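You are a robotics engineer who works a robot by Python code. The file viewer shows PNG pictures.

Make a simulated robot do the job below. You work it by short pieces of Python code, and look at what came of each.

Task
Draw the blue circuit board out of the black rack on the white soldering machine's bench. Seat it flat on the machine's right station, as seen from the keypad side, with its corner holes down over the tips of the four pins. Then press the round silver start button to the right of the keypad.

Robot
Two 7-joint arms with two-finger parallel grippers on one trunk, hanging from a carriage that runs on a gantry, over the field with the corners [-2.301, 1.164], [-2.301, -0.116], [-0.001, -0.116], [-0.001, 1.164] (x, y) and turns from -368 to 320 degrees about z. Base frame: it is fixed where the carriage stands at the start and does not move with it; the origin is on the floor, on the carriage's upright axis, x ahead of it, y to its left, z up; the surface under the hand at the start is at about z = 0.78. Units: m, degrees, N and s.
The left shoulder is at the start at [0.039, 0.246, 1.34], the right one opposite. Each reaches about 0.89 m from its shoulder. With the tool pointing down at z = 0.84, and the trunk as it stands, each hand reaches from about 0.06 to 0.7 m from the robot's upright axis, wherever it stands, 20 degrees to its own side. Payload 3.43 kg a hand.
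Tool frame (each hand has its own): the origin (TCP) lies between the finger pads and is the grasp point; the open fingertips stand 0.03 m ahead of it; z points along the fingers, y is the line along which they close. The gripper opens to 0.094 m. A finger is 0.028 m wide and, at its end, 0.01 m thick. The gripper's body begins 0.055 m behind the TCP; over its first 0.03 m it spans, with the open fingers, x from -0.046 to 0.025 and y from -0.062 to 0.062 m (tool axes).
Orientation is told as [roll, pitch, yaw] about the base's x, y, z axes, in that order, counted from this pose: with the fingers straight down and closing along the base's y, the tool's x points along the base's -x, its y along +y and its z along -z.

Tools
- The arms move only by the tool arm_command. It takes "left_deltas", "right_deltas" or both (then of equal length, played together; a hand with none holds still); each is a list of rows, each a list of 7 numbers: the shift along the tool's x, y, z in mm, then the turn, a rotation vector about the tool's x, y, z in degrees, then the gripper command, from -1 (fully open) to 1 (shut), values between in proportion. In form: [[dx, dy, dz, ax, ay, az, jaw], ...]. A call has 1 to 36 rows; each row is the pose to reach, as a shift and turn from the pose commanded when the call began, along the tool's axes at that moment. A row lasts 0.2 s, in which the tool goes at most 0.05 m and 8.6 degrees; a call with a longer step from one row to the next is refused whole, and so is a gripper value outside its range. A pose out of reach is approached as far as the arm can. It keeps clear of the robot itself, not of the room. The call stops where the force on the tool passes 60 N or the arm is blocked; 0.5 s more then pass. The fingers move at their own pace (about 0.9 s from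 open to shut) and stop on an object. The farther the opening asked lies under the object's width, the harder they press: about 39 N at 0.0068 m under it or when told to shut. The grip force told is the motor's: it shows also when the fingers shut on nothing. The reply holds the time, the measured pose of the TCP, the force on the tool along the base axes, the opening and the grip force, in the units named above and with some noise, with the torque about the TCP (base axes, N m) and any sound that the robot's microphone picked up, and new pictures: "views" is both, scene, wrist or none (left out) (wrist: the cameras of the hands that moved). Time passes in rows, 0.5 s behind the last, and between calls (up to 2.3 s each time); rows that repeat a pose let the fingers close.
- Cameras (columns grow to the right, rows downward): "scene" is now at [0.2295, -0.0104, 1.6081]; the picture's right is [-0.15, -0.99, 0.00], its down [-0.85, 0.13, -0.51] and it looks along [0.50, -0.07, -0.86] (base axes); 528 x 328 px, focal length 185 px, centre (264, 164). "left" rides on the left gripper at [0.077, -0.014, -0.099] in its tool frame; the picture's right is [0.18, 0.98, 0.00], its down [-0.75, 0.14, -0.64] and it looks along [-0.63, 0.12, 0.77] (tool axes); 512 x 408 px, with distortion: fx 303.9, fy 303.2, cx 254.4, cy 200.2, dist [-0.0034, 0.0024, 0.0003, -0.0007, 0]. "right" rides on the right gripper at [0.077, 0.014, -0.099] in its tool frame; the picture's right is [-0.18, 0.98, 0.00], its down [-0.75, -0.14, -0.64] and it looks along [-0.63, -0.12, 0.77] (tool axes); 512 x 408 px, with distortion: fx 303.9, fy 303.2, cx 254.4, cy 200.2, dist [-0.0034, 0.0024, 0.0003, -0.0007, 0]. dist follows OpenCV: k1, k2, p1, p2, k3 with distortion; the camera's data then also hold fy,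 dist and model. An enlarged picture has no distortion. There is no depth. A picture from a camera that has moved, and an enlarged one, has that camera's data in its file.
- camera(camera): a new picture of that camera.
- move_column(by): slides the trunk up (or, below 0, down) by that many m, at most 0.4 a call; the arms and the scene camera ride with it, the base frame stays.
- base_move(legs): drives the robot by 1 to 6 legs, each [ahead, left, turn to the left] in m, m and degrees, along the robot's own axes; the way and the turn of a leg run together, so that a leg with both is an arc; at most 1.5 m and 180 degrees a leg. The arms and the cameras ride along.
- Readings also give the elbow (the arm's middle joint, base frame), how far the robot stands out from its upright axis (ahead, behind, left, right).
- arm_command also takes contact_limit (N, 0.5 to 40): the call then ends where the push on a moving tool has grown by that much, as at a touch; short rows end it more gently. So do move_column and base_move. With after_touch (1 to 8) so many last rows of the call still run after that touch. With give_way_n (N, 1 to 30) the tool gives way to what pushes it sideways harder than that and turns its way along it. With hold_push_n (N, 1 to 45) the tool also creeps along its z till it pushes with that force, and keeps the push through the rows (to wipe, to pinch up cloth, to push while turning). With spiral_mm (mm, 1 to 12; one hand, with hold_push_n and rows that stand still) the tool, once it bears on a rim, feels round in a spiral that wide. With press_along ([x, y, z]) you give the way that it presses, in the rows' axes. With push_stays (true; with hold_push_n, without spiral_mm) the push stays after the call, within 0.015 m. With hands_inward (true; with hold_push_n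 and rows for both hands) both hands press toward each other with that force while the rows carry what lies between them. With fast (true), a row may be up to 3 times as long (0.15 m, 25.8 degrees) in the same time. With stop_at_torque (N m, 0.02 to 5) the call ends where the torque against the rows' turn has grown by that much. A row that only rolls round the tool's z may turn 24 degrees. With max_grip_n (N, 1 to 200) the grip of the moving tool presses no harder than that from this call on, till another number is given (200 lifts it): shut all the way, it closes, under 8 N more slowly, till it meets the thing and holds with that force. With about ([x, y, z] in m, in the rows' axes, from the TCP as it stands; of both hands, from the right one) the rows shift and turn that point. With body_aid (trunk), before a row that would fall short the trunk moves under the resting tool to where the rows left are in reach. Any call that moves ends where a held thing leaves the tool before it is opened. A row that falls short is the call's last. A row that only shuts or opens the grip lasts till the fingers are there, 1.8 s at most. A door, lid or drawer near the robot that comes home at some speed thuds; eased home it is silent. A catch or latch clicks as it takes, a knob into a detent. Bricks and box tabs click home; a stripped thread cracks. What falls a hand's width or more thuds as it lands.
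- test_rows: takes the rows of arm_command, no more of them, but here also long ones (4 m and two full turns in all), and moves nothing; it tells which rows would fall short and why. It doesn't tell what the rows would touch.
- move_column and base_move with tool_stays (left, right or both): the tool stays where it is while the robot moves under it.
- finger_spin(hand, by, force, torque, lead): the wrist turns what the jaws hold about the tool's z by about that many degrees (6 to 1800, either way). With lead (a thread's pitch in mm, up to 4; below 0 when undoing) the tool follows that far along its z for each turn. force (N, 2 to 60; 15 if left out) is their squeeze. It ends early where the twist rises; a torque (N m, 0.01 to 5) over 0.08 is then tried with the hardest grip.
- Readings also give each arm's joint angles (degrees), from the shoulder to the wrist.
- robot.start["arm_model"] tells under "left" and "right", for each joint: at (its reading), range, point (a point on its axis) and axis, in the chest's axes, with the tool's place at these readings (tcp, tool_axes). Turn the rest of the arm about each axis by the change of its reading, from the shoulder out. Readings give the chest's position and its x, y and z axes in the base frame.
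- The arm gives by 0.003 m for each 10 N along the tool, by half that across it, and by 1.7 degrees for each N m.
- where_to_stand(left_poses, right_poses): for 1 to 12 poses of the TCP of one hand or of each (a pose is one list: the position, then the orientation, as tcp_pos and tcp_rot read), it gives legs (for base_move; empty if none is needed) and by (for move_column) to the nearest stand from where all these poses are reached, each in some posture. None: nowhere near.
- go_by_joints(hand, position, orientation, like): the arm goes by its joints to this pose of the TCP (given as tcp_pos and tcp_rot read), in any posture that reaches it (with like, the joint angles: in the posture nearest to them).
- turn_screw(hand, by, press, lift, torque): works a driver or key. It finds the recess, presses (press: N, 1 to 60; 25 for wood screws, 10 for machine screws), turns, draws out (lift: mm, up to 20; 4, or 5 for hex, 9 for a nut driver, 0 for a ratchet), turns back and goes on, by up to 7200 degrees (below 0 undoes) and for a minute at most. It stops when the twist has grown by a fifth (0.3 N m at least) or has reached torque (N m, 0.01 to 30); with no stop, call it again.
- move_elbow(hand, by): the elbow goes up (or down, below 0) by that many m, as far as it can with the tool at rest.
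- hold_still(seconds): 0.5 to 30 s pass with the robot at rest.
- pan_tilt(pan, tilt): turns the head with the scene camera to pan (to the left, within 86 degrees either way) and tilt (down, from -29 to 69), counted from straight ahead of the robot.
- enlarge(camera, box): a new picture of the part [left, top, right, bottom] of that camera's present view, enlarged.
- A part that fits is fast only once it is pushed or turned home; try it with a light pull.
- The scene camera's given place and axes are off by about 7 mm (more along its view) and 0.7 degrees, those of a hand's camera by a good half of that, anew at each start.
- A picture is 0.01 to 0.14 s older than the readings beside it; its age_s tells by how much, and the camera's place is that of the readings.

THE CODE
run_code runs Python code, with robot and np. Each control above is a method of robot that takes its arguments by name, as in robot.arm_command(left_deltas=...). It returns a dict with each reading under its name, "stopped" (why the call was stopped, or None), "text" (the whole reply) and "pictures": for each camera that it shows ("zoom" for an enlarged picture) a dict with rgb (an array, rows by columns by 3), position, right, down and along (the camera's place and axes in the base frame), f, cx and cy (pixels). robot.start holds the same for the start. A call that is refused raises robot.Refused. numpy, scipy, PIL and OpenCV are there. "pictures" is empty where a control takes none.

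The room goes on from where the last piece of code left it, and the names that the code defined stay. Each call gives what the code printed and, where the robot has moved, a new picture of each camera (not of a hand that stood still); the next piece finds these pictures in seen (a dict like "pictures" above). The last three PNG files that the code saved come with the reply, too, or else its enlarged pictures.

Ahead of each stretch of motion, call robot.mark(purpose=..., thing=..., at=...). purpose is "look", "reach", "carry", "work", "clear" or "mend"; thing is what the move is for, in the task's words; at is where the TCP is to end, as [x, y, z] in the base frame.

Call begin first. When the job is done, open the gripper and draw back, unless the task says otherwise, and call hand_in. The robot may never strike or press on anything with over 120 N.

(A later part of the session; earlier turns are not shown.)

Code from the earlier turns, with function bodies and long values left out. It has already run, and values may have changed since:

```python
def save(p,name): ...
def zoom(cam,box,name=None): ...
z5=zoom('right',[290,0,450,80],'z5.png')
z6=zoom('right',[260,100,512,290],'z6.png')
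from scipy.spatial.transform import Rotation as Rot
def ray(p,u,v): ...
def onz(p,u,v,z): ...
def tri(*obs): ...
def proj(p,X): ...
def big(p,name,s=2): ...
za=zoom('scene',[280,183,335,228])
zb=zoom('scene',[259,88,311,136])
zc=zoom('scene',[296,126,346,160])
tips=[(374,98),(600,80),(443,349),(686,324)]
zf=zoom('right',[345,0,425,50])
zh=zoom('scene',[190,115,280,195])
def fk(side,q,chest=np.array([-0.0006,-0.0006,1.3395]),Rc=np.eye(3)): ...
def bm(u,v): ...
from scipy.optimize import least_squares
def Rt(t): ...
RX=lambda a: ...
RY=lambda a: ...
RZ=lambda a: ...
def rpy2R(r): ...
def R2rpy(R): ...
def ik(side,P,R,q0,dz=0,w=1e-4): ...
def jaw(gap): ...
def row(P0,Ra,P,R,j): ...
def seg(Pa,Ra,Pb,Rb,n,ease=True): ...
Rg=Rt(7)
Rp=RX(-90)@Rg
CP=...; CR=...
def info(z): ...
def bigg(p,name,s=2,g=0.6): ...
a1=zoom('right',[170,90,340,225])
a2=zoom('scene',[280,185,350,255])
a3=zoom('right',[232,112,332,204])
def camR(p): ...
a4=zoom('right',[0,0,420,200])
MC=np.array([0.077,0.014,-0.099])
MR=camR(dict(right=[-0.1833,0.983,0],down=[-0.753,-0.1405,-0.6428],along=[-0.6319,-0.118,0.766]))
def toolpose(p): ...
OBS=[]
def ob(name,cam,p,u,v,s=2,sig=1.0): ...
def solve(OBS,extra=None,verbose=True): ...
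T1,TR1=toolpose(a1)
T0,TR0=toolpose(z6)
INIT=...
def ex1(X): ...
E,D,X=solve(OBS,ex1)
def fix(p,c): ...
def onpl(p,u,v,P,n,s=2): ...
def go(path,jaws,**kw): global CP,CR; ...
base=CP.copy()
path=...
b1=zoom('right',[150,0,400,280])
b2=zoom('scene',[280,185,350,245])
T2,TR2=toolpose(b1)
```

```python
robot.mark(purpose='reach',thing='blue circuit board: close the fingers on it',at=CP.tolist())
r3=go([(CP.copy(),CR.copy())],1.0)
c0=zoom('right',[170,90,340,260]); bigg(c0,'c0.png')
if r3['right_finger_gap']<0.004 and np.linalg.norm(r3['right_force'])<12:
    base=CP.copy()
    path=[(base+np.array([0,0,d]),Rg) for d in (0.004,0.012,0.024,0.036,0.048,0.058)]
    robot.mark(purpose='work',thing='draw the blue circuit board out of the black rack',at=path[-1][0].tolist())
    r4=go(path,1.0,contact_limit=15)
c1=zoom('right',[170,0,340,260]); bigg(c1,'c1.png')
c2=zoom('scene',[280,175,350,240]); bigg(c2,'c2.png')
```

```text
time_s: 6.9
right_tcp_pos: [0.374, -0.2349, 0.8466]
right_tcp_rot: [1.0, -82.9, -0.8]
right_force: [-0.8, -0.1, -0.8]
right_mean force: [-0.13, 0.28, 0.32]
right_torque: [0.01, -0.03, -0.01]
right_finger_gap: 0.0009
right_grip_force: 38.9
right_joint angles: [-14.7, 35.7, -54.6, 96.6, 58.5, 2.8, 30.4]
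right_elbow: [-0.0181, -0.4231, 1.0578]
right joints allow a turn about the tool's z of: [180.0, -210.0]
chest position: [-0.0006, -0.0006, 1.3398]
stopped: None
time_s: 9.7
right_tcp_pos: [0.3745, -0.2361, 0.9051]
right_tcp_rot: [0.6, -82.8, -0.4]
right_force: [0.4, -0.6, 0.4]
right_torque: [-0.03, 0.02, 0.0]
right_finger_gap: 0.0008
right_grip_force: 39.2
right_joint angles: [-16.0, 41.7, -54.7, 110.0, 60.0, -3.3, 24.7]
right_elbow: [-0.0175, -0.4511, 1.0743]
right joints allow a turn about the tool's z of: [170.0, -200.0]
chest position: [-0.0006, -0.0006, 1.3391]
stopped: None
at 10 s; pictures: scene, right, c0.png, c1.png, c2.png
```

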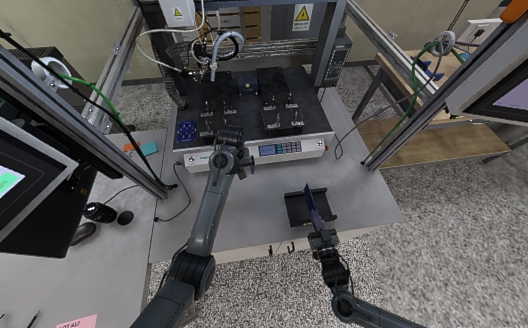

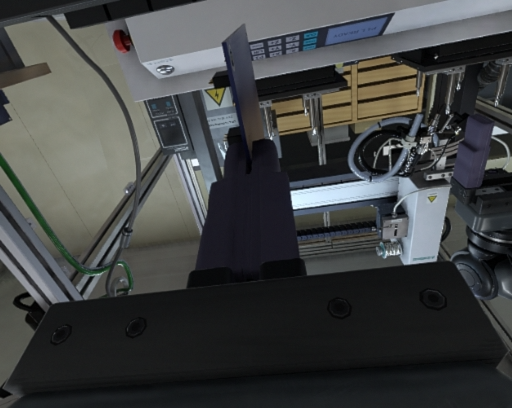

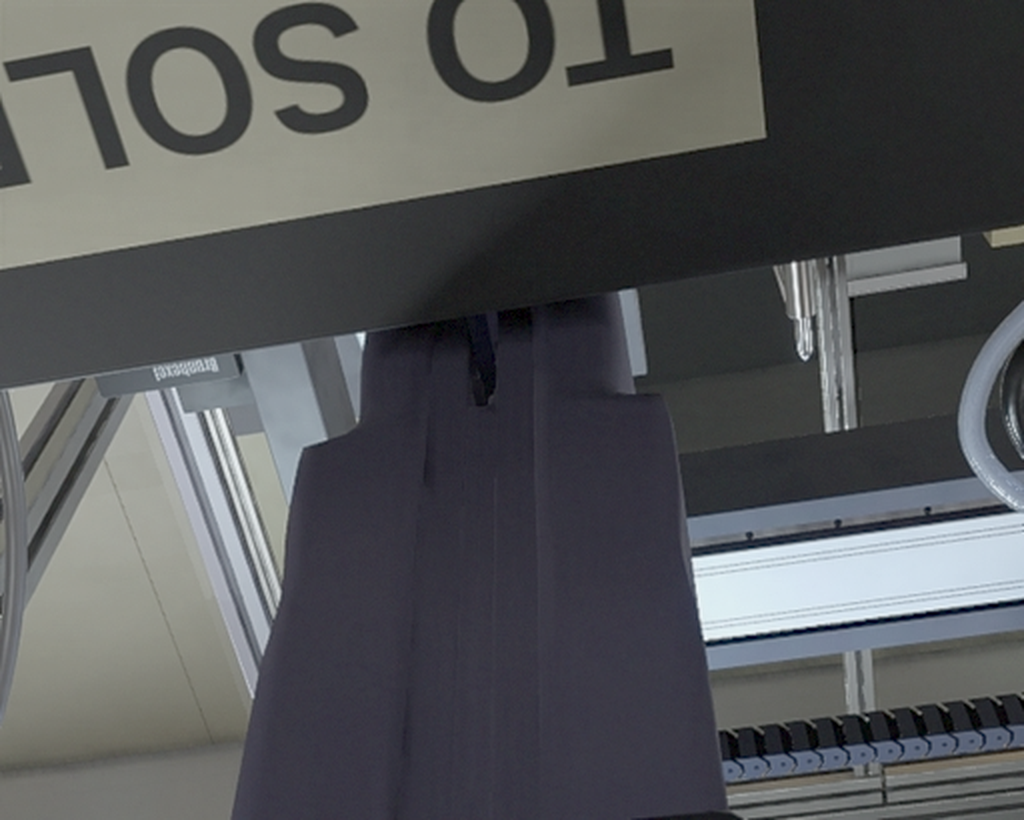

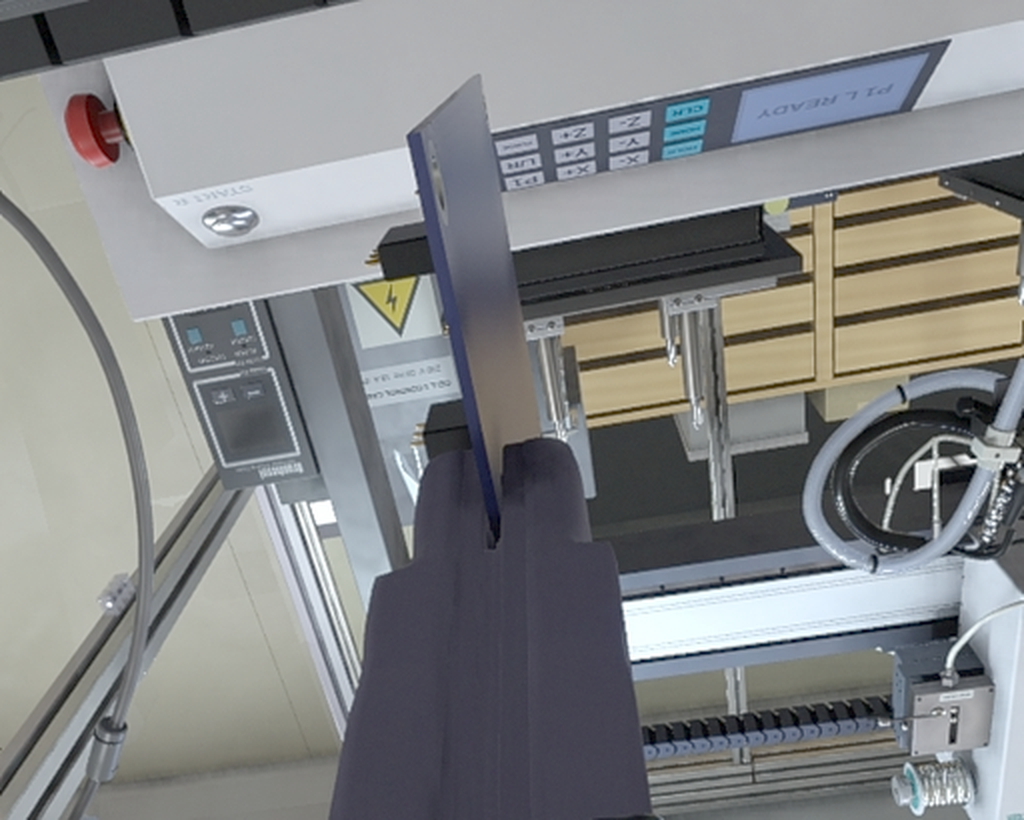

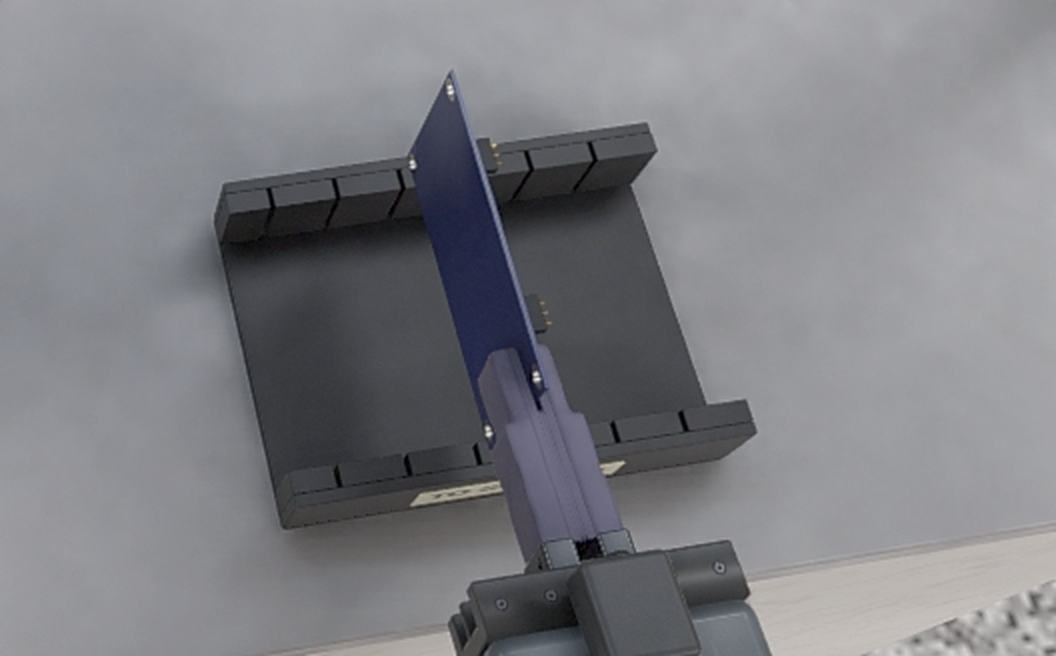

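```python
def bez(Ps,s):
    Ps=[np.array(p,float) for p in Ps]
    while len(Ps)>1: Ps=[a+(b-a)*s for a,b in zip(Ps[:-1],Ps[1:])]
    return Ps[0]
def ez(s,k=0.6): s=min(max(s,0),1); return (1-k)*s+k*(3*s*s-2*s**3)
Ph=np.array([0.7795,-0.1855,1.066]);n=20
path=[(bez([CP,(0.385,-0.236,1.05),(0.58,-0.195,1.11),Ph],ez(i/n,0.8)),RX(-90*ez((i-0.5)/14,0.5))@Rg) for i in range(1,n+1)]
corn=[Rg.T@np.array(c) for c in [(0.009,0,0.030),(0.139,0,0.030),(0.009,0,-0.060),(0.139,0,-0.060)]]
for P,R in path: print(P,P+R@corn[3],P+R@np.array([0.112,0.014,-0.1]))
t=robot.test_rows(right_deltas=[row(CP,CR,P,R,1) for P,R in path+[(Ph-[0,0,0.04],Rp)]]);print(t['text'])
```

```text
[ 0.3743 -0.236   0.9118] [ 0.5133 -0.2378  0.8518] [ 0.2614 -0.225   0.8124]
[ 0.376  -0.2358  0.923 ] [ 0.515  -0.2423  0.8633] [ 0.2631 -0.2327  0.8231]
[ 0.3796 -0.2353  0.9376] [ 0.5186 -0.2476  0.8789] [ 0.2667 -0.2419  0.8379]
[ 0.3858 -0.2343  0.9547] [ 0.5248 -0.2531  0.8977] [ 0.2729 -0.252   0.8563]
[ 0.3955 -0.2326  0.9732] [ 0.5345 -0.2584  0.919 ] [ 0.2826 -0.2625  0.8778]
[ 0.4092 -0.2302  0.9922] [ 0.5482 -0.263   0.9419] [ 0.2962 -0.2725  0.9016]
[ 0.4271 -0.2271  1.0108] [ 0.5661 -0.2665  0.9655] [ 0.3142 -0.2815  0.9269]
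[ 0.4495 -0.2233  1.0281] [ 0.5885 -0.2686  0.9887] [ 0.3366 -0.2889  0.9526]
[ 0.476  -0.219   1.0434] [ 0.615  -0.2693  1.0107] [ 0.3631 -0.2943  0.9777]
[ 0.506  -0.2143  1.0564] [ 0.645  -0.2685  1.0306] [ 0.3931 -0.2977  1.0012]
[ 0.5388 -0.2095  1.0666] [ 0.6778 -0.2664  1.0477] [ 0.4259 -0.2991  1.0222]
[ 0.5733 -0.2047  1.0738] [ 0.7123 -0.2635  1.0615] [ 0.4604 -0.2987  1.0398]
[ 0.6085 -0.2003  1.0783] [ 0.7475 -0.2599  1.0717] [ 0.4956 -0.2972  1.0535]
[ 0.6432 -0.1963  1.0801] [ 0.7822 -0.2563  1.0782] [ 0.5303 -0.2948  1.063 ]
[ 0.6761 -0.193   1.0796] [ 0.8151 -0.253   1.0796] [ 0.5632 -0.292   1.0656]
[ 0.7063 -0.1903  1.0776] [ 0.8453 -0.2503  1.0776] [ 0.5934 -0.2893  1.0636]
[ 0.7326 -0.1883  1.0745] [ 0.8716 -0.2483  1.0745] [ 0.6197 -0.2873  1.0605]
[ 0.7542 -0.1869  1.071 ] [ 0.8932 -0.2469  1.071 ] [ 0.6413 -0.2859  1.057 ]
[ 0.77  -0.186  1.068] [ 0.909 -0.246  1.068] [ 0.6571 -0.285   1.054 ]
[ 0.7795 -0.1855  1.066 ] [ 0.9185 -0.2455  1.066 ] [ 0.6666 -0.2845  1.052 ]
every row is in reach
at 10 s; pictures: scene
```

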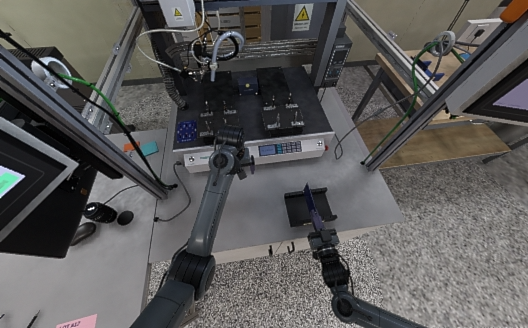

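```python
ref_s=zoom('scene',[262,88,304,124]); ref_r=zoom('right',[262,85,342,149]); ref_b=zoom('right',[110,10,200,82])
robot.mark(purpose='carry',thing="blue circuit board to the right station's four pins",at=Ph.tolist())
r5=go(path,1.0)
d1=zoom('scene',[256,80,312,130]); bigg(d1,'d1.png',g=0.8)
d2=zoom('right',[170,0,400,220]); bigg(d2,'d2.png',g=0.8)
bigg(ref_s,'ref_s.png',g=0.8)
print(toolpose(d2),Rp)
```

```text
time_s: 14.0
right_tcp_pos: [0.7806, -0.1861, 1.0675]
right_tcp_rot: [-90.1, -0.3, 83.1]
right_force: [0.2, -0.8, -1.1]
right_torque: [0.02, 0.03, 0.02]
right_finger_gap: 0.0008
right_grip_force: 38.9
right_joint angles: [40.6, 13.9, -50.0, 61.6, 35.9, -19.3, -55.6]
right_elbow: [0.275, -0.3035, 1.0982]
right joints allow a turn about the tool's z of: [160.0, -220.0]
chest position: [-0.0006, -0.0006, 1.3395]
stopped: None
(array([ 0.7815, -0.1868,  1.0659]), array([[-0.1211,  0.0036,  0.9926],
       [-0.9926,  0.0052, -0.1211],
       [-0.0055, -1.    ,  0.0029]])) [[-0.1219  0.      0.9925]
 [-0.9925  0.     -0.1219]
 [-0.     -1.     -0.    ]]
at 14 s; pictures: scene, right, d1.png, d2.png, ref_s.png
```

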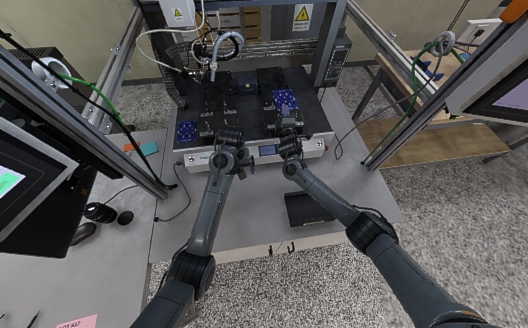

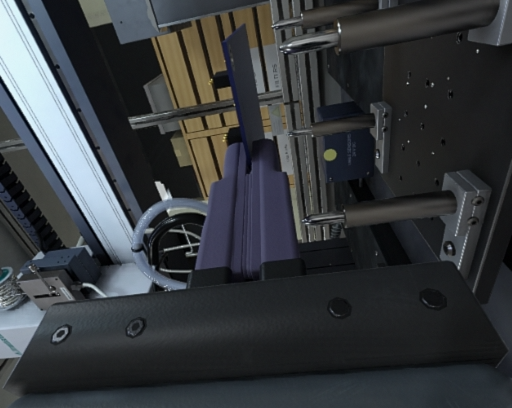

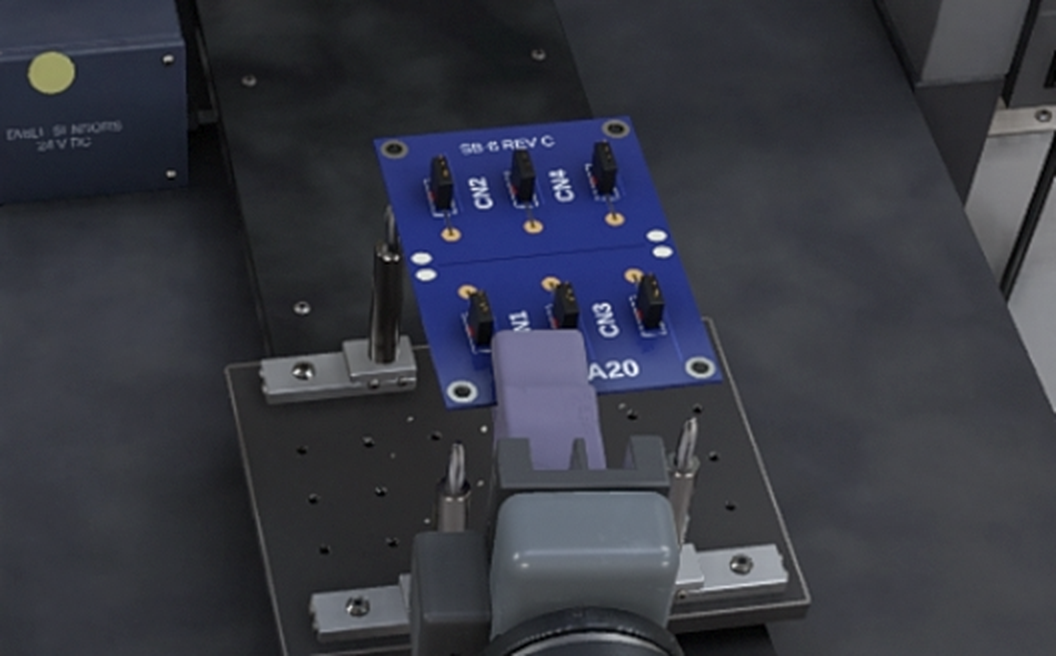

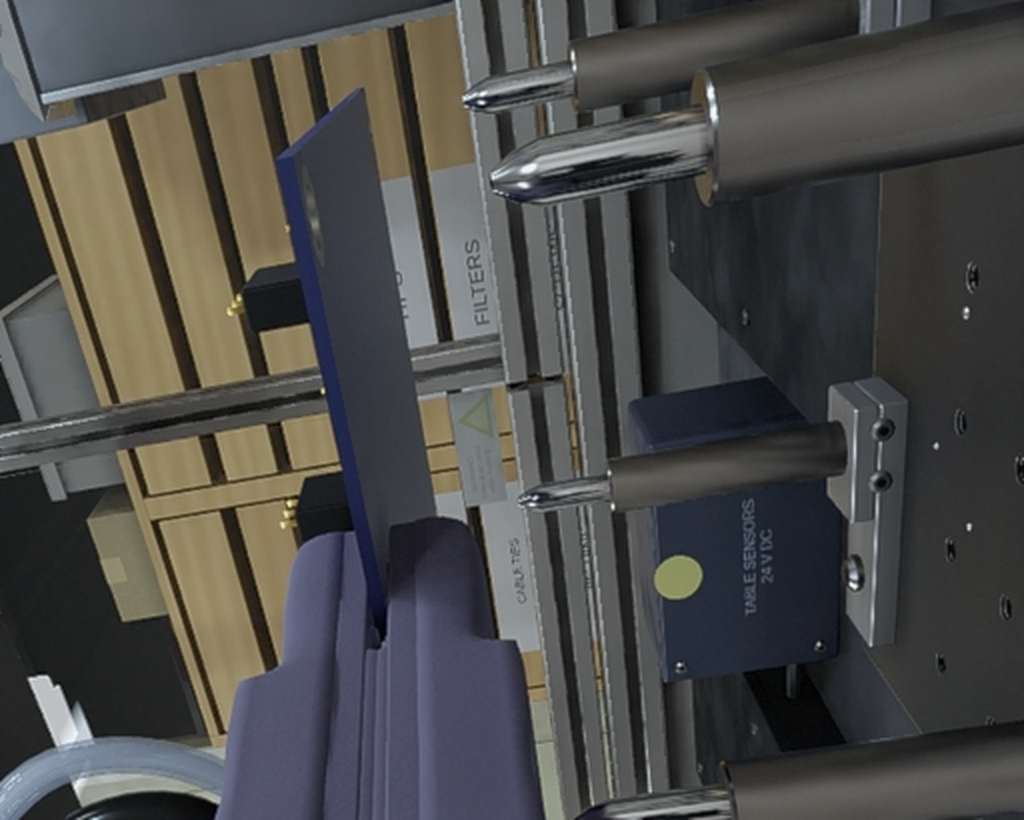

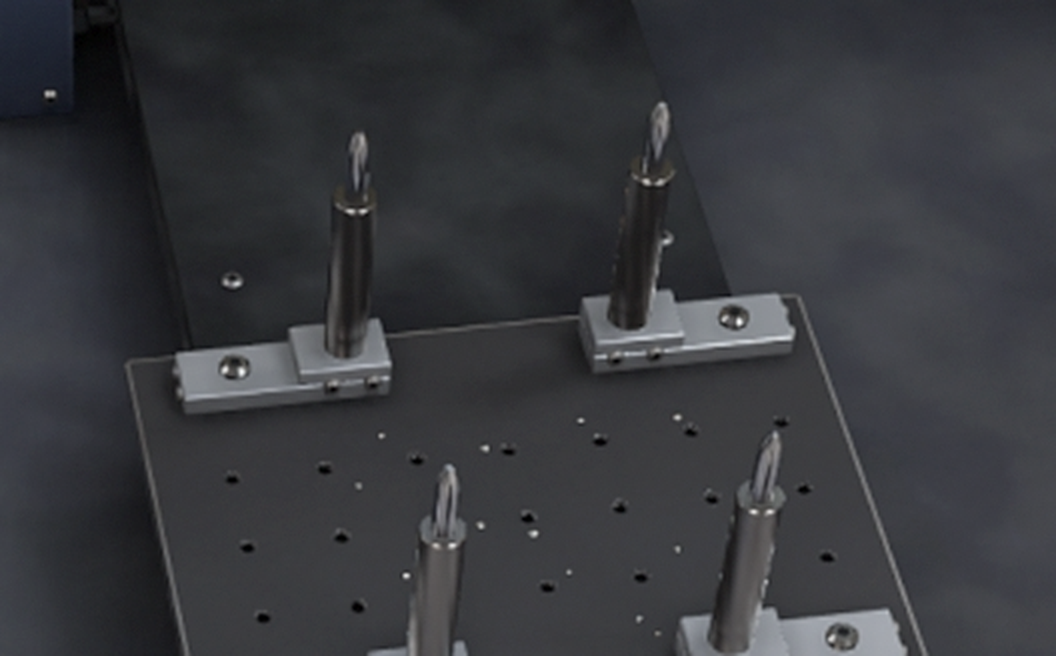

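```python
e1=zoom('scene',[270,88,302,113]); bigg(e1,'e1.png',g=0.8)
e2=zoom('right',[215,0,350,90]); bigg(e2,'e2.png',g=0.7)
e3=zoom('right',[270,115,400,235]); bigg(e3,'e3.png',g=0.7)
```

```text
at 14 s; pictures: e1.png, e2.png, e3.png
```

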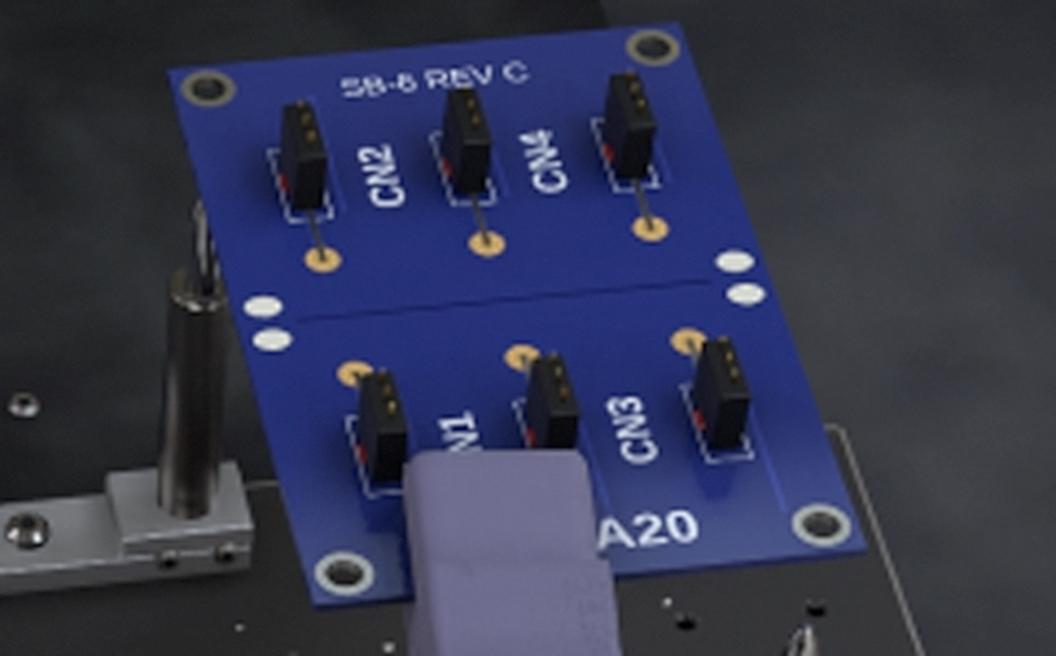

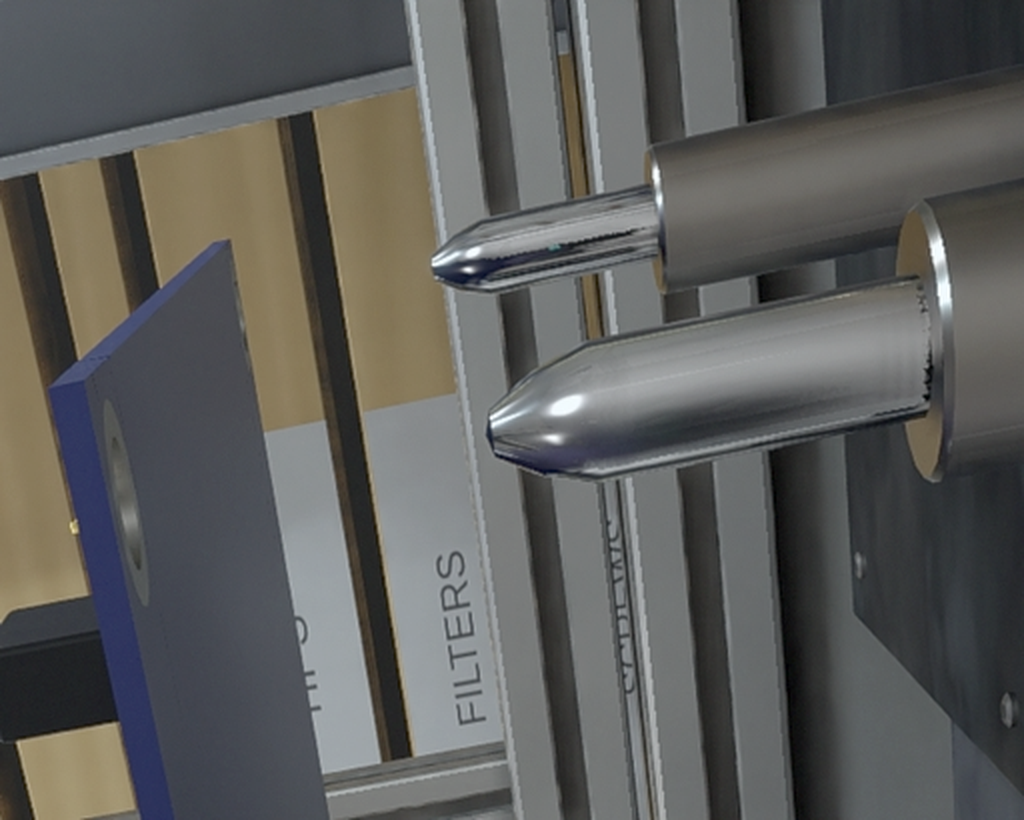

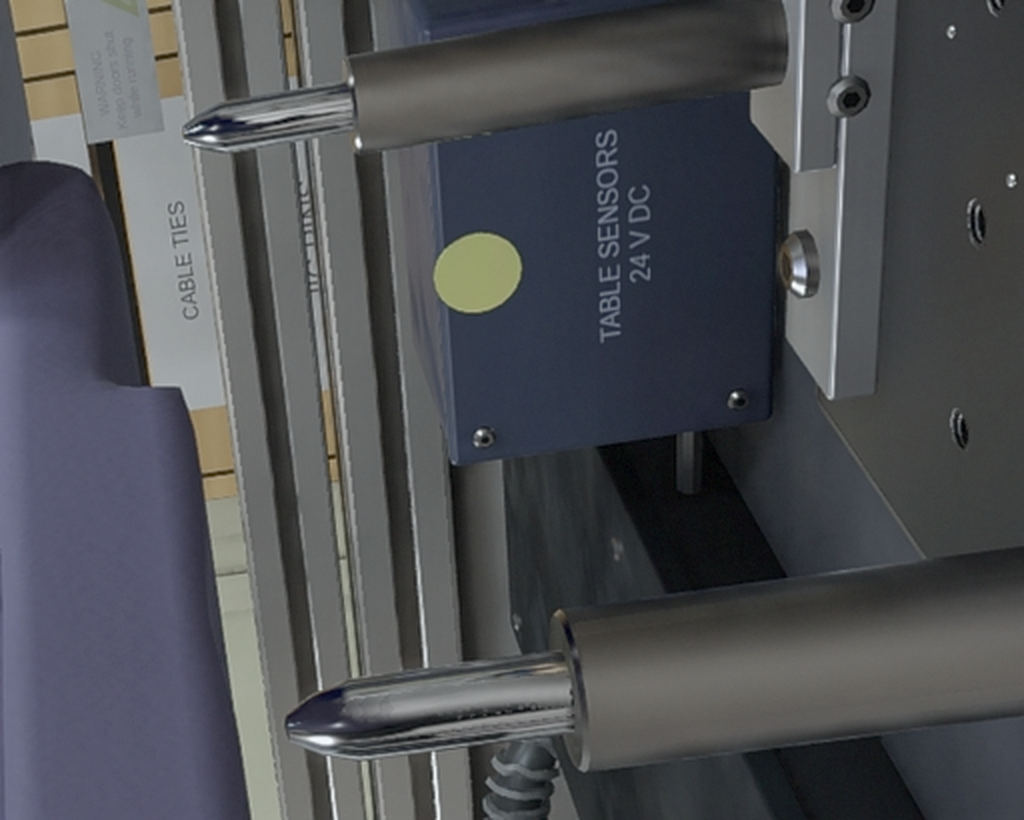

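```python
OBS=[o for o in OBS if not (o[0] in('tFL','tFR','tNL','tNR','rNL','lab3') )]
for n_,L in dict(
 tNR=[('r5',e2,489,436),('s',ref_s,775,434),('r1',a3,418,444)],tFR=[('r5',e2,433,268),('s',ref_s,662,104)],
 tFL=[('r5',e3,185,133),('s',ref_s,359,134)],tNL=[('r5',e3,287,729),('s',ref_s,449,467)],
 sNR=[('r5',e2,922,340),('s',ref_s,760,497)],sFR=[('r5',e2,657,220),('s',ref_s,653,172)],
 sFL=[('r5',e3,352,104),('s',ref_s,354,200)],sNL=[('r5',e3,568,690),('s',ref_s,442,532)],
 dot=[('r5',e3,478,272),('s',d1,51,72)],fs1=[('r5',d2,881,481),('s',ref_s,333,386)],fs2=[('r5',d2,883,429),('s',ref_s,374,383)],
 hNR=[('s',e1,822,525)],hFR=[('s',e1,652,47)],hFL=[('s',e1,208,88)],hNL=[('s',e1,345,573)],
 uNR=[('r5',e2,126,502)],uFR=[('r5',e2,240,308)],
 cNR=[('s',e1,867,548),('r5',e2,50,385)],cFR=[('s',e1,680,22),('r5',e2,215,242)],cFL=[('s',e1,166,70)],cNL=[('s',e1,313,603)],
 fe=[('r5',d2,436,515)],ne=[('r5',d2,384,590)],
 ).items():
    for c,p,u,v in L: ob(n_,c,p,u,v)
G=dict(NR=(-1,-1),FR=(1,-1),FL=(1,1),NL=(-1,1))
for k,(a,b) in G.items():
    for pre in 'huc': INIT[pre+k]=[0.855+a*.059,-0.2+b*.039,1.066]
INIT['fe']=[0.92,-0.16,1.065];INIT['ne']=[0.79,-0.2,1.065]
def frame(P):
    c=sum(P[k] for k in G)/4;ax=sum(P[k]*G[k][0] for k in G);ay=sum(P[k]*G[k][1] for k in G)
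    M=np.array([ax*.059,ay*.039,np.cross(ax,ay)*.1]).T;U,_,V=np.linalg.svd(M);return c,U@V
def ex2(X):
    r=ex1(X);s=.00005
    c,R=frame({k:X['h'+k] for k in G});c2,R2=frame({k:X['t'+k] for k in G})
    for k,(a,b) in G.items():
        r+=list((R.T@(X['h'+k]-c)-[a*.059,b*.039,0])/s)+list((R.T@(X['c'+k]-c)-[a*.065,b*.045,0])/s/3)
        r+=list((R2.T@(X['t'+k]-c2)-[a*.059,b*.039,0])/s)+list((X['t'+k]-X['s'+k])[:2]/s)+[((X['t'+k]-X['s'+k])[2]-(X['tNR']-X['sNR'])[2])/s/2]
        if 'u'+k in X: r+=list((R.T@(X['u'+k]-c)-[a*.059,b*.039,-.0016])/s)
    r+=list((R.T@(X['fe']-c)-[.065,0,-.0016])[[0,2]]/s)+list((R.T@(X['ne']-c)-[-.065,0,-.0016])[[0,2]]/s)
    return r
E,D,X=solve(OBS,ex2)
cb,Rb=frame({k:X['h'+k] for k in G});cp,Rpin=frame({k:X['t'+k] for k in G})
print(cb,Rot.from_matrix(Rb).as_euler('xyz',degrees=True),cp,Rot.from_matrix(Rpin).as_euler('xyz',degrees=True))
for k in G: print(k,(X['t'+k]-X['h'+k])*1000)
```

```text
Traceback (most recent call last):
  File "code11", line 42, in solve
    s=least_squares(f,np.r_[np.zeros(12+6*len(cams)),np.ravel(X0)],x_scale=0.001)
  File "code11", line 40, in f
    if extra: res+=list(extra(X))
                        ~~~~~^^^
  File "code18", line 23, in ex2
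    r=ex1(X);s=.00005
  File "code11", line 58, in ex1
    r+=[(X[k][2]-X[grp[0]][2])/.0003 for k in grp[1:]]
         ~^^^
KeyError: 'rNL'
at 14 s; pictures: none, as the robot has not moved
```

```python
_ex1=ex1
def ex1(X):
    Y=dict(X);Y['rNL']=X['rNR'];Y['lab3']=X['lab4'];return _ex1(Y)
E,D,X=solve(OBS,ex2)
cb,Rb=frame({k:X['h'+k] for k in G});cp,Rpin=frame({k:X['t'+k] for k in G})
print(cb,Rot.from_matrix(Rb).as_euler('xyz',degrees=True),cp,Rot.from_matrix(Rpin).as_euler('xyz',degrees=True))
for k in G: print(k,(X['t'+k]-X['h'+k])*1000)
```

```text
cost 25.549794367807383 {'s': array([-0.0024, -0.0003, -0.009 ,  0.0006,  0.0094,  0.0039]), 'r': array([ 0.0006, -0.0041, -0.0017,  0.004 , -0.0016, -0.0009])} {'s': array([-0., -0., -0.,  0.,  0.,  0.]), 'r1': array([ 0.0002, -0.0004,  0.0003, -0.0001, -0.0015, -0.0008]), 'r0': array([-0.0003, -0.0002, -0.0001,  0.0013,  0.0009, -0.0003]), 'r5': array([ 0.0001,  0.0005, -0.0003, -0.0007,  0.0004,  0.001 ])}
bn [ 0.3844 -0.2344  0.8749] [('s', [-0.1, 0.1]), ('s', [0.7, 0.0]), ('r1', [0.1, -0.1])]
bf [ 0.5142 -0.2344  0.8749] [('s', [0.1, -0.4]), ('r0', [0.0, -0.1])]
rFR [ 0.5206 -0.3528  0.824 ] [('s', [0.3, -0.2]), ('r0', [0.2, -0.1])]
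rFL [ 0.5211 -0.1538  0.824 ] [('s', [-0.2, -0.0]), ('r0', [-0.2, -0.1])]
rNR [ 0.3774 -0.3525  0.824 ] [('s', [0.2, 0.1]), ('r1', [0.1, -0.2])]
rNLb [ 0.3779 -0.1543  0.7812] [('s', [-0.6, 0.4]), ('r1', [-0.2, 0.0])]
lab1 [ 0.3775 -0.2081  0.8139] [('s', [0.4, -0.0]), ('r1', [0.2, -0.3])]
lab2 [ 0.3769 -0.2983  0.8139] [('s', [0.7, 0.1]), ('r1', [0.5, -0.1])]
lab4 [ 0.3765 -0.2081  0.7918] [('s', [0.5, -0.1]), ('r1', [0.3, -0.1])]
sNR [ 0.7944 -0.2408  1.0267] [('s', [0.1, 0.6]), ('r1', [-0.7, -0.2]), ('r5', [0.2, 1.5]), ('s', [0.8, -0.3])]
sc1 [ 0.7855 -0.2353  0.9722] [('s', [-0.7, 0.1]), ('r1', [-0.4, 0.2])]
sc2 [ 0.7853 -0.2463  0.9722] [('s', [-0.6, 0.1]), ('r1', [-0.4, 0.2])]
sc3 [ 0.7858 -0.1572  0.9724] [('s', [-0.1, 0.0]), ('r1', [-0.1, 0.0])]
sc4 [ 0.7856 -0.1681  0.9724] [('s', [-0.2, 0.0]), ('r1', [-0.1, 0.0])]
plNL [ 0.7802 -0.1045  0.9669] [('s', [-0.1, 0.3]), ('r0', [-0.2, 0.2]), ('r1', [0.0, -0.1])]
plNR [ 0.7796 -0.2926  0.9669] [('s', [0.3, 0.1]), ('r0', [0.4, 0.3])]
plFR [ 0.9257 -0.2932  0.9669] [('s', [0.1, -0.3]), ('r0', [0.2, -0.3])]
scFR [ 0.9128 -0.2705  0.9733] [('s', [-0.0, 0.2]), ('r0', [-0.0, 0.3])]
btn [ 0.7255 -0.3679  0.8853] [('s', [0.0, 0.2]), ('r0', [0.0, 0.3])]
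pan1 [ 0.7476 -0.3905  0.8971] [('s', [-0.0, -0.0]), ('r0', [-0.0, -0.1])]
pan2 [ 0.7006 -0.3893  0.8688] [('s', [-0.0, -0.4]), ('r0', [-0.1, -0.7])]
pan3 [ 0.702  -0.3903  0.8017] [('s', [0.0, 0.1]), ('r0', [0.0, 0.2])]
top1 [ 0.7507 -0.4412  0.922 ] [('s', [0.0, 0.1]), ('r0', [0.0, 0.2])]
kp1 [ 0.7467 -0.0643  0.8985] [('s', [-0.0, -0.2]), ('r0', [-0.0, -0.1])]
kp2 [ 0.7041 -0.0637  0.8709] [('s', [0.0, 0.1]), ('r0', [0.0, 0.1])]
f1 [ 0.3592 -0.2459  0.827 ] [('s', [-1.0, 1.5]), ('r1', [-0.3, 0.3])]
f2 [ 0.3591 -0.21    0.8272] [('r1', [0.0, -0.1])]
f3 [ 0.3621 -0.2461  0.8521] [('s', [-1.2, -0.4])]
f4 [ 0.3621 -0.2101  0.8521] [('s', [-0.7, -0.3])]
f2_0 [ 0.4527 -0.3776  1.2364] [('r0', [-0.3, 0.0])]
tNR [ 0.7944 -0.2407  1.0467] [('r5', [-0.4, -1.1]), ('s', [-0.2, -0.0]), ('r1', [1.1, 0.1])]
tFR [ 0.9124 -0.2408  1.0466] [('r5', [0.3, -0.1]), ('s', [0.2, 0.1])]
tFL [ 0.9124 -0.1628  1.0467] [('r5', [-0.0, 0.5]), ('s', [0.3, -0.2])]
tNL [ 0.7944 -0.1627  1.0469] [('r5', [-0.1, -0.4]), ('s', [0.5, 0.7])]
sFR [ 0.9123 -0.2408  1.0265] [('r5', [0.0, -0.3]), ('s', [-0.3, -1.5])]
sFL [ 0.9124 -0.1629  1.0267] [('r5', [0.4, 0.6]), ('s', [0.8, -0.8])]
sNL [ 0.7944 -0.1627  1.0268] [('r5', [0.5, 0.1]), ('s', [0.8, -0.7])]
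dot [ 1.0802 -0.0565  0.9877] [('r5', [-0.1, -0.1]), ('s', [-0.2, 0.2])]
fs1 [ 0.9032 -0.1576  0.9725] [('r5', [-0.3, -0.3]), ('s', [-0.3, 0.4])]
fs2 [ 0.9028 -0.1688  0.9727] [('r5', [-0.2, -0.1]), ('s', [-0.2, 0.2])]
hNR [ 0.7968 -0.2408  1.066 ] [('s', [-1.1, 0.1])]
hFR [ 0.9149 -0.2405  1.0661] [('s', [0.2, 0.4])]
hFL [ 0.9147 -0.1625  1.0669] [('s', [0.5, 0.1])]
hNL [ 0.7967 -0.1628  1.0667] [('s', [-0.5, 0.1])]
uNR [ 0.7969 -0.2408  1.0644] [('r5', [-0.1, -0.3])]
uFR [ 0.9149 -0.2405  1.0645] [('r5', [0.0, 1.7])]
cNR [ 0.7908 -0.2468  1.0659] [('s', [-0.8, -0.1]), ('r5', [0.0, -0.2])]
cFR [ 0.9208 -0.2464  1.0661] [('s', [-1.2, 0.2]), ('r5', [-0.5, -1.4])]
cFL [ 0.9207 -0.1565  1.0669] [('s', [1.0, -0.6])]
cNL [ 0.7907 -0.1568  1.0668] [('s', [0.6, 0.3])]
fe [ 0.9207 -0.1598  1.0653] [('r5', [0.9, -0.2])]
ne [ 0.7908 -0.2023  1.0647] [('r5', [-0.6, 0.1])]
extra [ 0.  -0.4  0.3  0.9  0.6  0.1 -0.1  0.   0.  -0.1 -0.4 -0.3 -0.1  0.4
 -0.1  0.1  0.   0.  -0.1 -0.   0.5 -0.4  0.1 -0.1  0.  -0.   0.2 -0.1
 -0.1 -0.  -0.2 -0.   0.1  0.  -0.2 -0.1 -0.1  0.7  0.  -0.   0.1 -0.
 -0.   0.   0.  -0.1  0.9  0.  -0.1  0.1  0.1  0.1 -0.1  0.2  0.  -0.5
 -0.1  0.1  0.  -0.  -0.1  0.5 -0.3  0.  -0.1 -0.1 -0.   0.   0.   0.
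  0.   0.   0.1  0.3  0.1  0.   0.2  0.1 -0.  -0.  -0.2 -0.   0.1  0.
 -0.1]
[ 0.8558 -0.2017  1.0664] [ 0.547  -0.0684  0.1248] [ 0.8534 -0.2018  1.0467] [ 0.11    0.0587 -0.051 ]
NR [ -2.4917   0.0489 -19.2881]
FR [ -2.502   -0.2985 -19.5433]
FL [ -2.2572  -0.3088 -20.1448]
NL [ -2.2578   0.0697 -19.8763]
at 14 s; pictures: none, as the robot has not moved
```

```python
T5,TR5=toolpose(e2)
dR=Rpin@Rb.T
Ttar=cp+np.array([0,0,0.0016+0.003])+dR@(T5-cb)
dP=Ttar-T5;print(dP)
base=CP.copy();Rn=dR@CR
path=[(base+dP*np.array([0.7,0.7,0.3]),Rn),(base+dP*np.array([1,1,0.7]),Rn),(base+dP,Rn)]
robot.mark(purpose='carry',thing="blue circuit board onto the right station's four pins",at=(base+dP-[0,0,0.023]).tolist())
r6=go(path,1.0,contact_limit=5)
g1=zoom('scene',[270,91,302,116]); bigg(g1,'g1.png',g=0.8)
g2=zoom('right',[205,5,305,85]); bigg(g2,'g2.png',g=0.7)
g3=zoom('right',[225,115,355,235]); bigg(g3,'g3.png',g=0.7)
T6,TR6=toolpose(g2);print(T6-Ttar,np.degrees(Rot.from_matrix(TR6@(dR@TR5).T).as_rotvec()))
```

```text
[-0.0023  0.0001 -0.0151]
time_s: 15.2
right_tcp_pos: [0.777, -0.1849, 1.0523]
right_tcp_rot: [-90.0, 0.2, 82.7]
right_force: [-0.3, -0.1, -1.8]
right_torque: [0.0, 0.01, -0.01]
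right_finger_gap: 0.0008
right_grip_force: 39.2
right_joint angles: [40.0, 13.1, -50.5, 59.7, 37.2, -18.0, -55.6]
right_elbow: [0.2682, -0.2979, 1.0975]
right joints allow a turn about the tool's z of: [160.0, -220.0]
chest position: [-0.0006, -0.0006, 1.3395]
stopped: None
[-0.0015 -0.0006  0.0008] [ 0.0628  0.0959 -0.2596]
at 15 s; pictures: scene, right, g1.png, g2.png, g3.png
```

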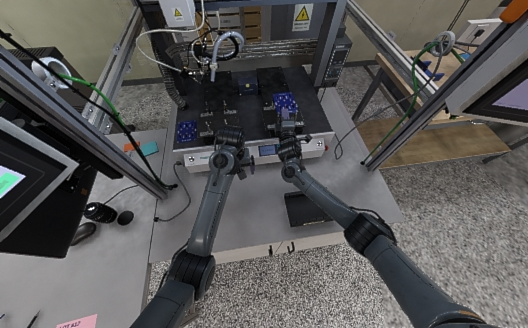

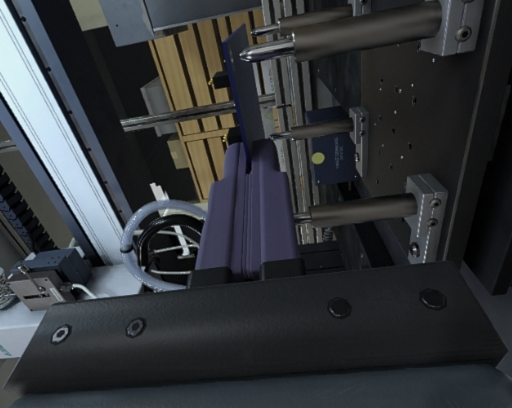

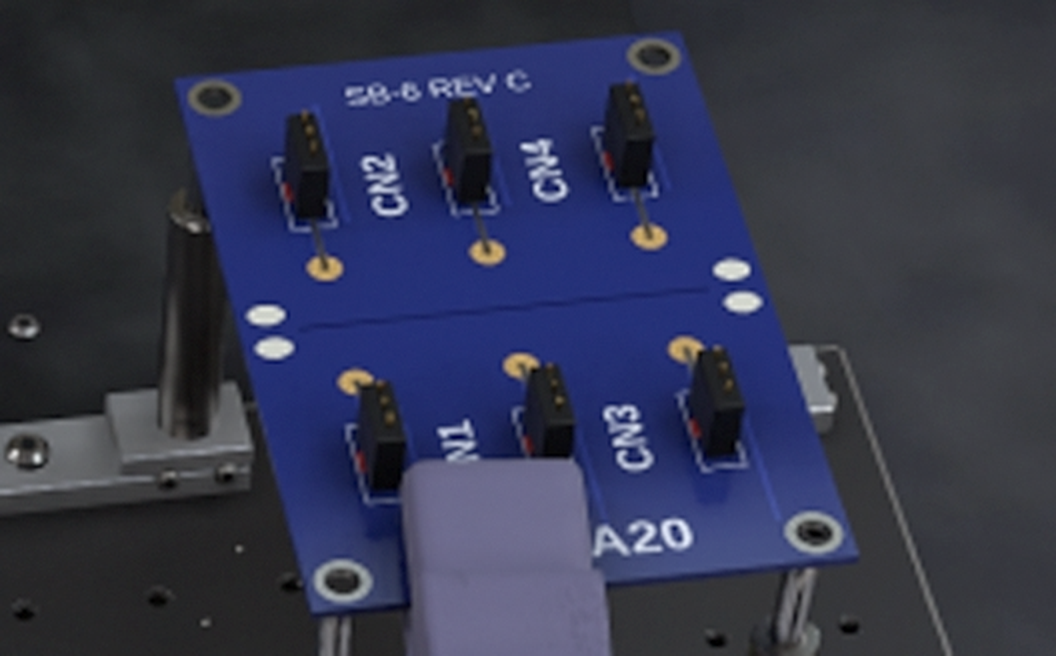

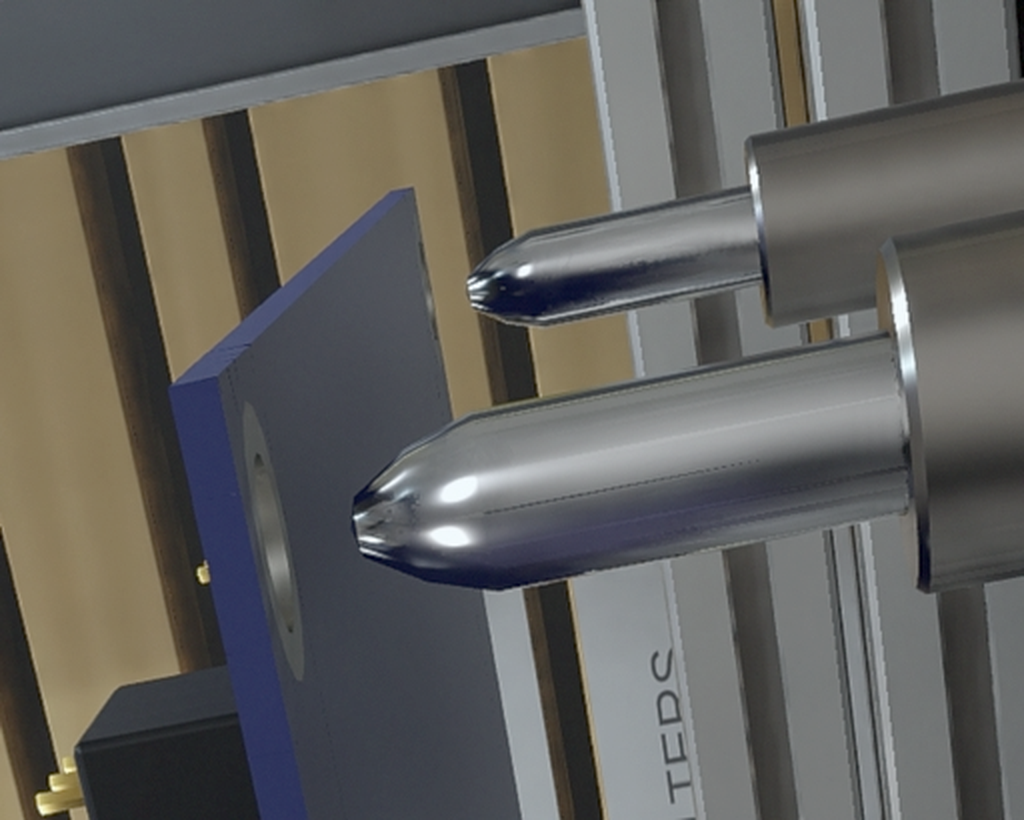

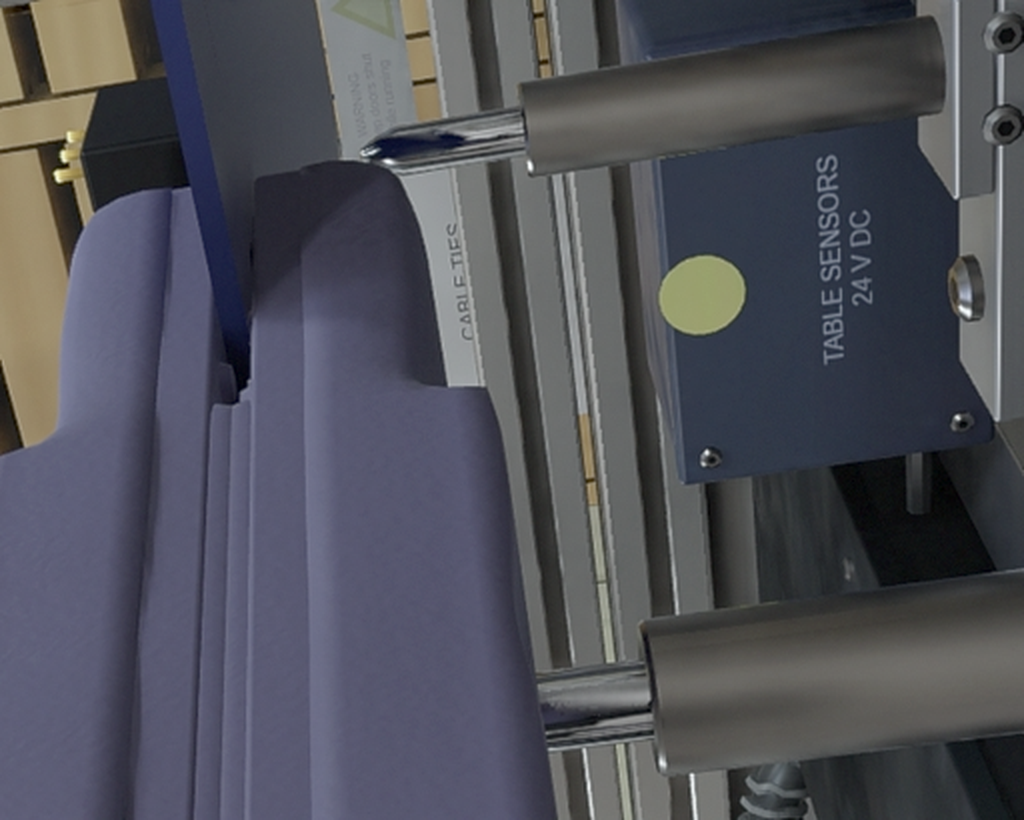

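```python
def px(u,v): return np.array([(u+.5)/2-.5,(v+.5)/2-.5])
f5=fix(e2,'r5');Rc5=camR(f5)
def fitmove(hand,scene):
    def f(x):
        Rm=Rot.from_rotvec(x[3:]).as_matrix();mv=lambda P:cb+x[:3]+Rm@(P-cb);res=[]
        for p,n,u,v in hand:
            q=dict(p);q['position']=mv(f5['position']);q['right'],q['down'],q['along']=(Rm@Rc5).T
            res+=list(proj(q,X[n])-px(u,v))
        for p,n,u,v in scene: res+=list(proj(fix(p,'s'),mv(X[n]))-px(u,v))
        return res
    s=least_squares(f,np.zeros(6),x_scale=.001);x=s.x;Rm=Rot.from_rotvec(x[3:]).as_matrix()
    print(np.round(s.fun,1))
    for k in G: print(k,(X['t'+k]-(cb+x[:3]+Rm@(X['h'+k]-cb)))*1000)
    print(np.degrees(Rot.from_matrix(Rpin@(Rm@Rb).T).as_rotvec()))
    return cb+x[:3],Rm@Rb
cb6,Rb6=fitmove([(g2,'tNR',355,526),(g2,'sNR',904,417),(g2,'tFR',469,292),(g2,'sFR',758,232),(g3,'tFL',361,154),(g3,'sFL',525,130),(g3,'sNL',652,698),(g3,'dot',702,294),(g3,'fs1',1002,125),(g3,'fs2',1004,33)],
 [(g1,'hFL',214,97),(g1,'hFR',653,56),(g1,'hNL',343,581),(g1,'hNR',814,532)])
```

```text
[ 0.2  0.3 -0.2  0.  -0.  -0.3  0.6 -0.2  0.5  1.3  0.1 -0.  -0.1  0.2
 -0.7  0.2  0.3 -0.4 -0.3 -0.5  0.4  0.5  0.1  0.4 -0.6 -0.2 -0.9  0.3]
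NR [ 1.2864  0.2543 -4.5141]
FR [ 1.279   0.9881 -4.3036]
FL [ 0.808   0.976  -4.2217]
NL [ 0.8044  0.2734 -4.4189]
[ 0.0646 -0.0992  0.349 ]
at 15 s; pictures: none, as the robot has not moved
```

```python
dR=Rpin@Rb6.T
arm=T5-cb
dP=(cp-cb6)+dR@arm-arm;dP[2]=0;print(dP)
base=CP.copy();Rn=dR@CR
path=[(base+dP-[0,0,d/1000],Rn) for d in (1,2.5,4.5,6.5,8.5,11,14,17,19.5,21.5,22.8)]
robot.mark(purpose='carry',thing="seat the blue circuit board over the four pins",at=path[-1][0].tolist())
r7=go(path,1.0,contact_limit=6)
h1=zoom('scene',[268,93,302,121]); bigg(h1,'h1.png',g=0.8)
h2=zoom('right',[170,5,300,105]); bigg(h2,'h2.png',g=0.7)
h3=zoom('right',[205,95,355,235]); bigg(h3,'h3.png',g=0.7)
```

```text
[0.001  0.0002 0.    ]
time_s: 17.6
right_tcp_pos: [0.7788, -0.1861, 1.0281]
right_tcp_rot: [-90.1, 0.1, 82.9]
right_force: [-1.6, -1.5, 0.6]
right_torque: [0.04, 0.01, -0.21]
right_finger_gap: 0.0008
right_grip_force: 39.3
right_joint angles: [39.9, 11.2, -50.7, 54.5, 37.3, -14.2, -53.9]
right_elbow: [0.2685, -0.286, 1.0931]
right joints allow a turn about the tool's z of: [170.0, -220.0]
chest position: [-0.0006, -0.0009, 1.3395]
stopped: None
at 18 s; pictures: scene, right, h1.png, h2.png, h3.png
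```

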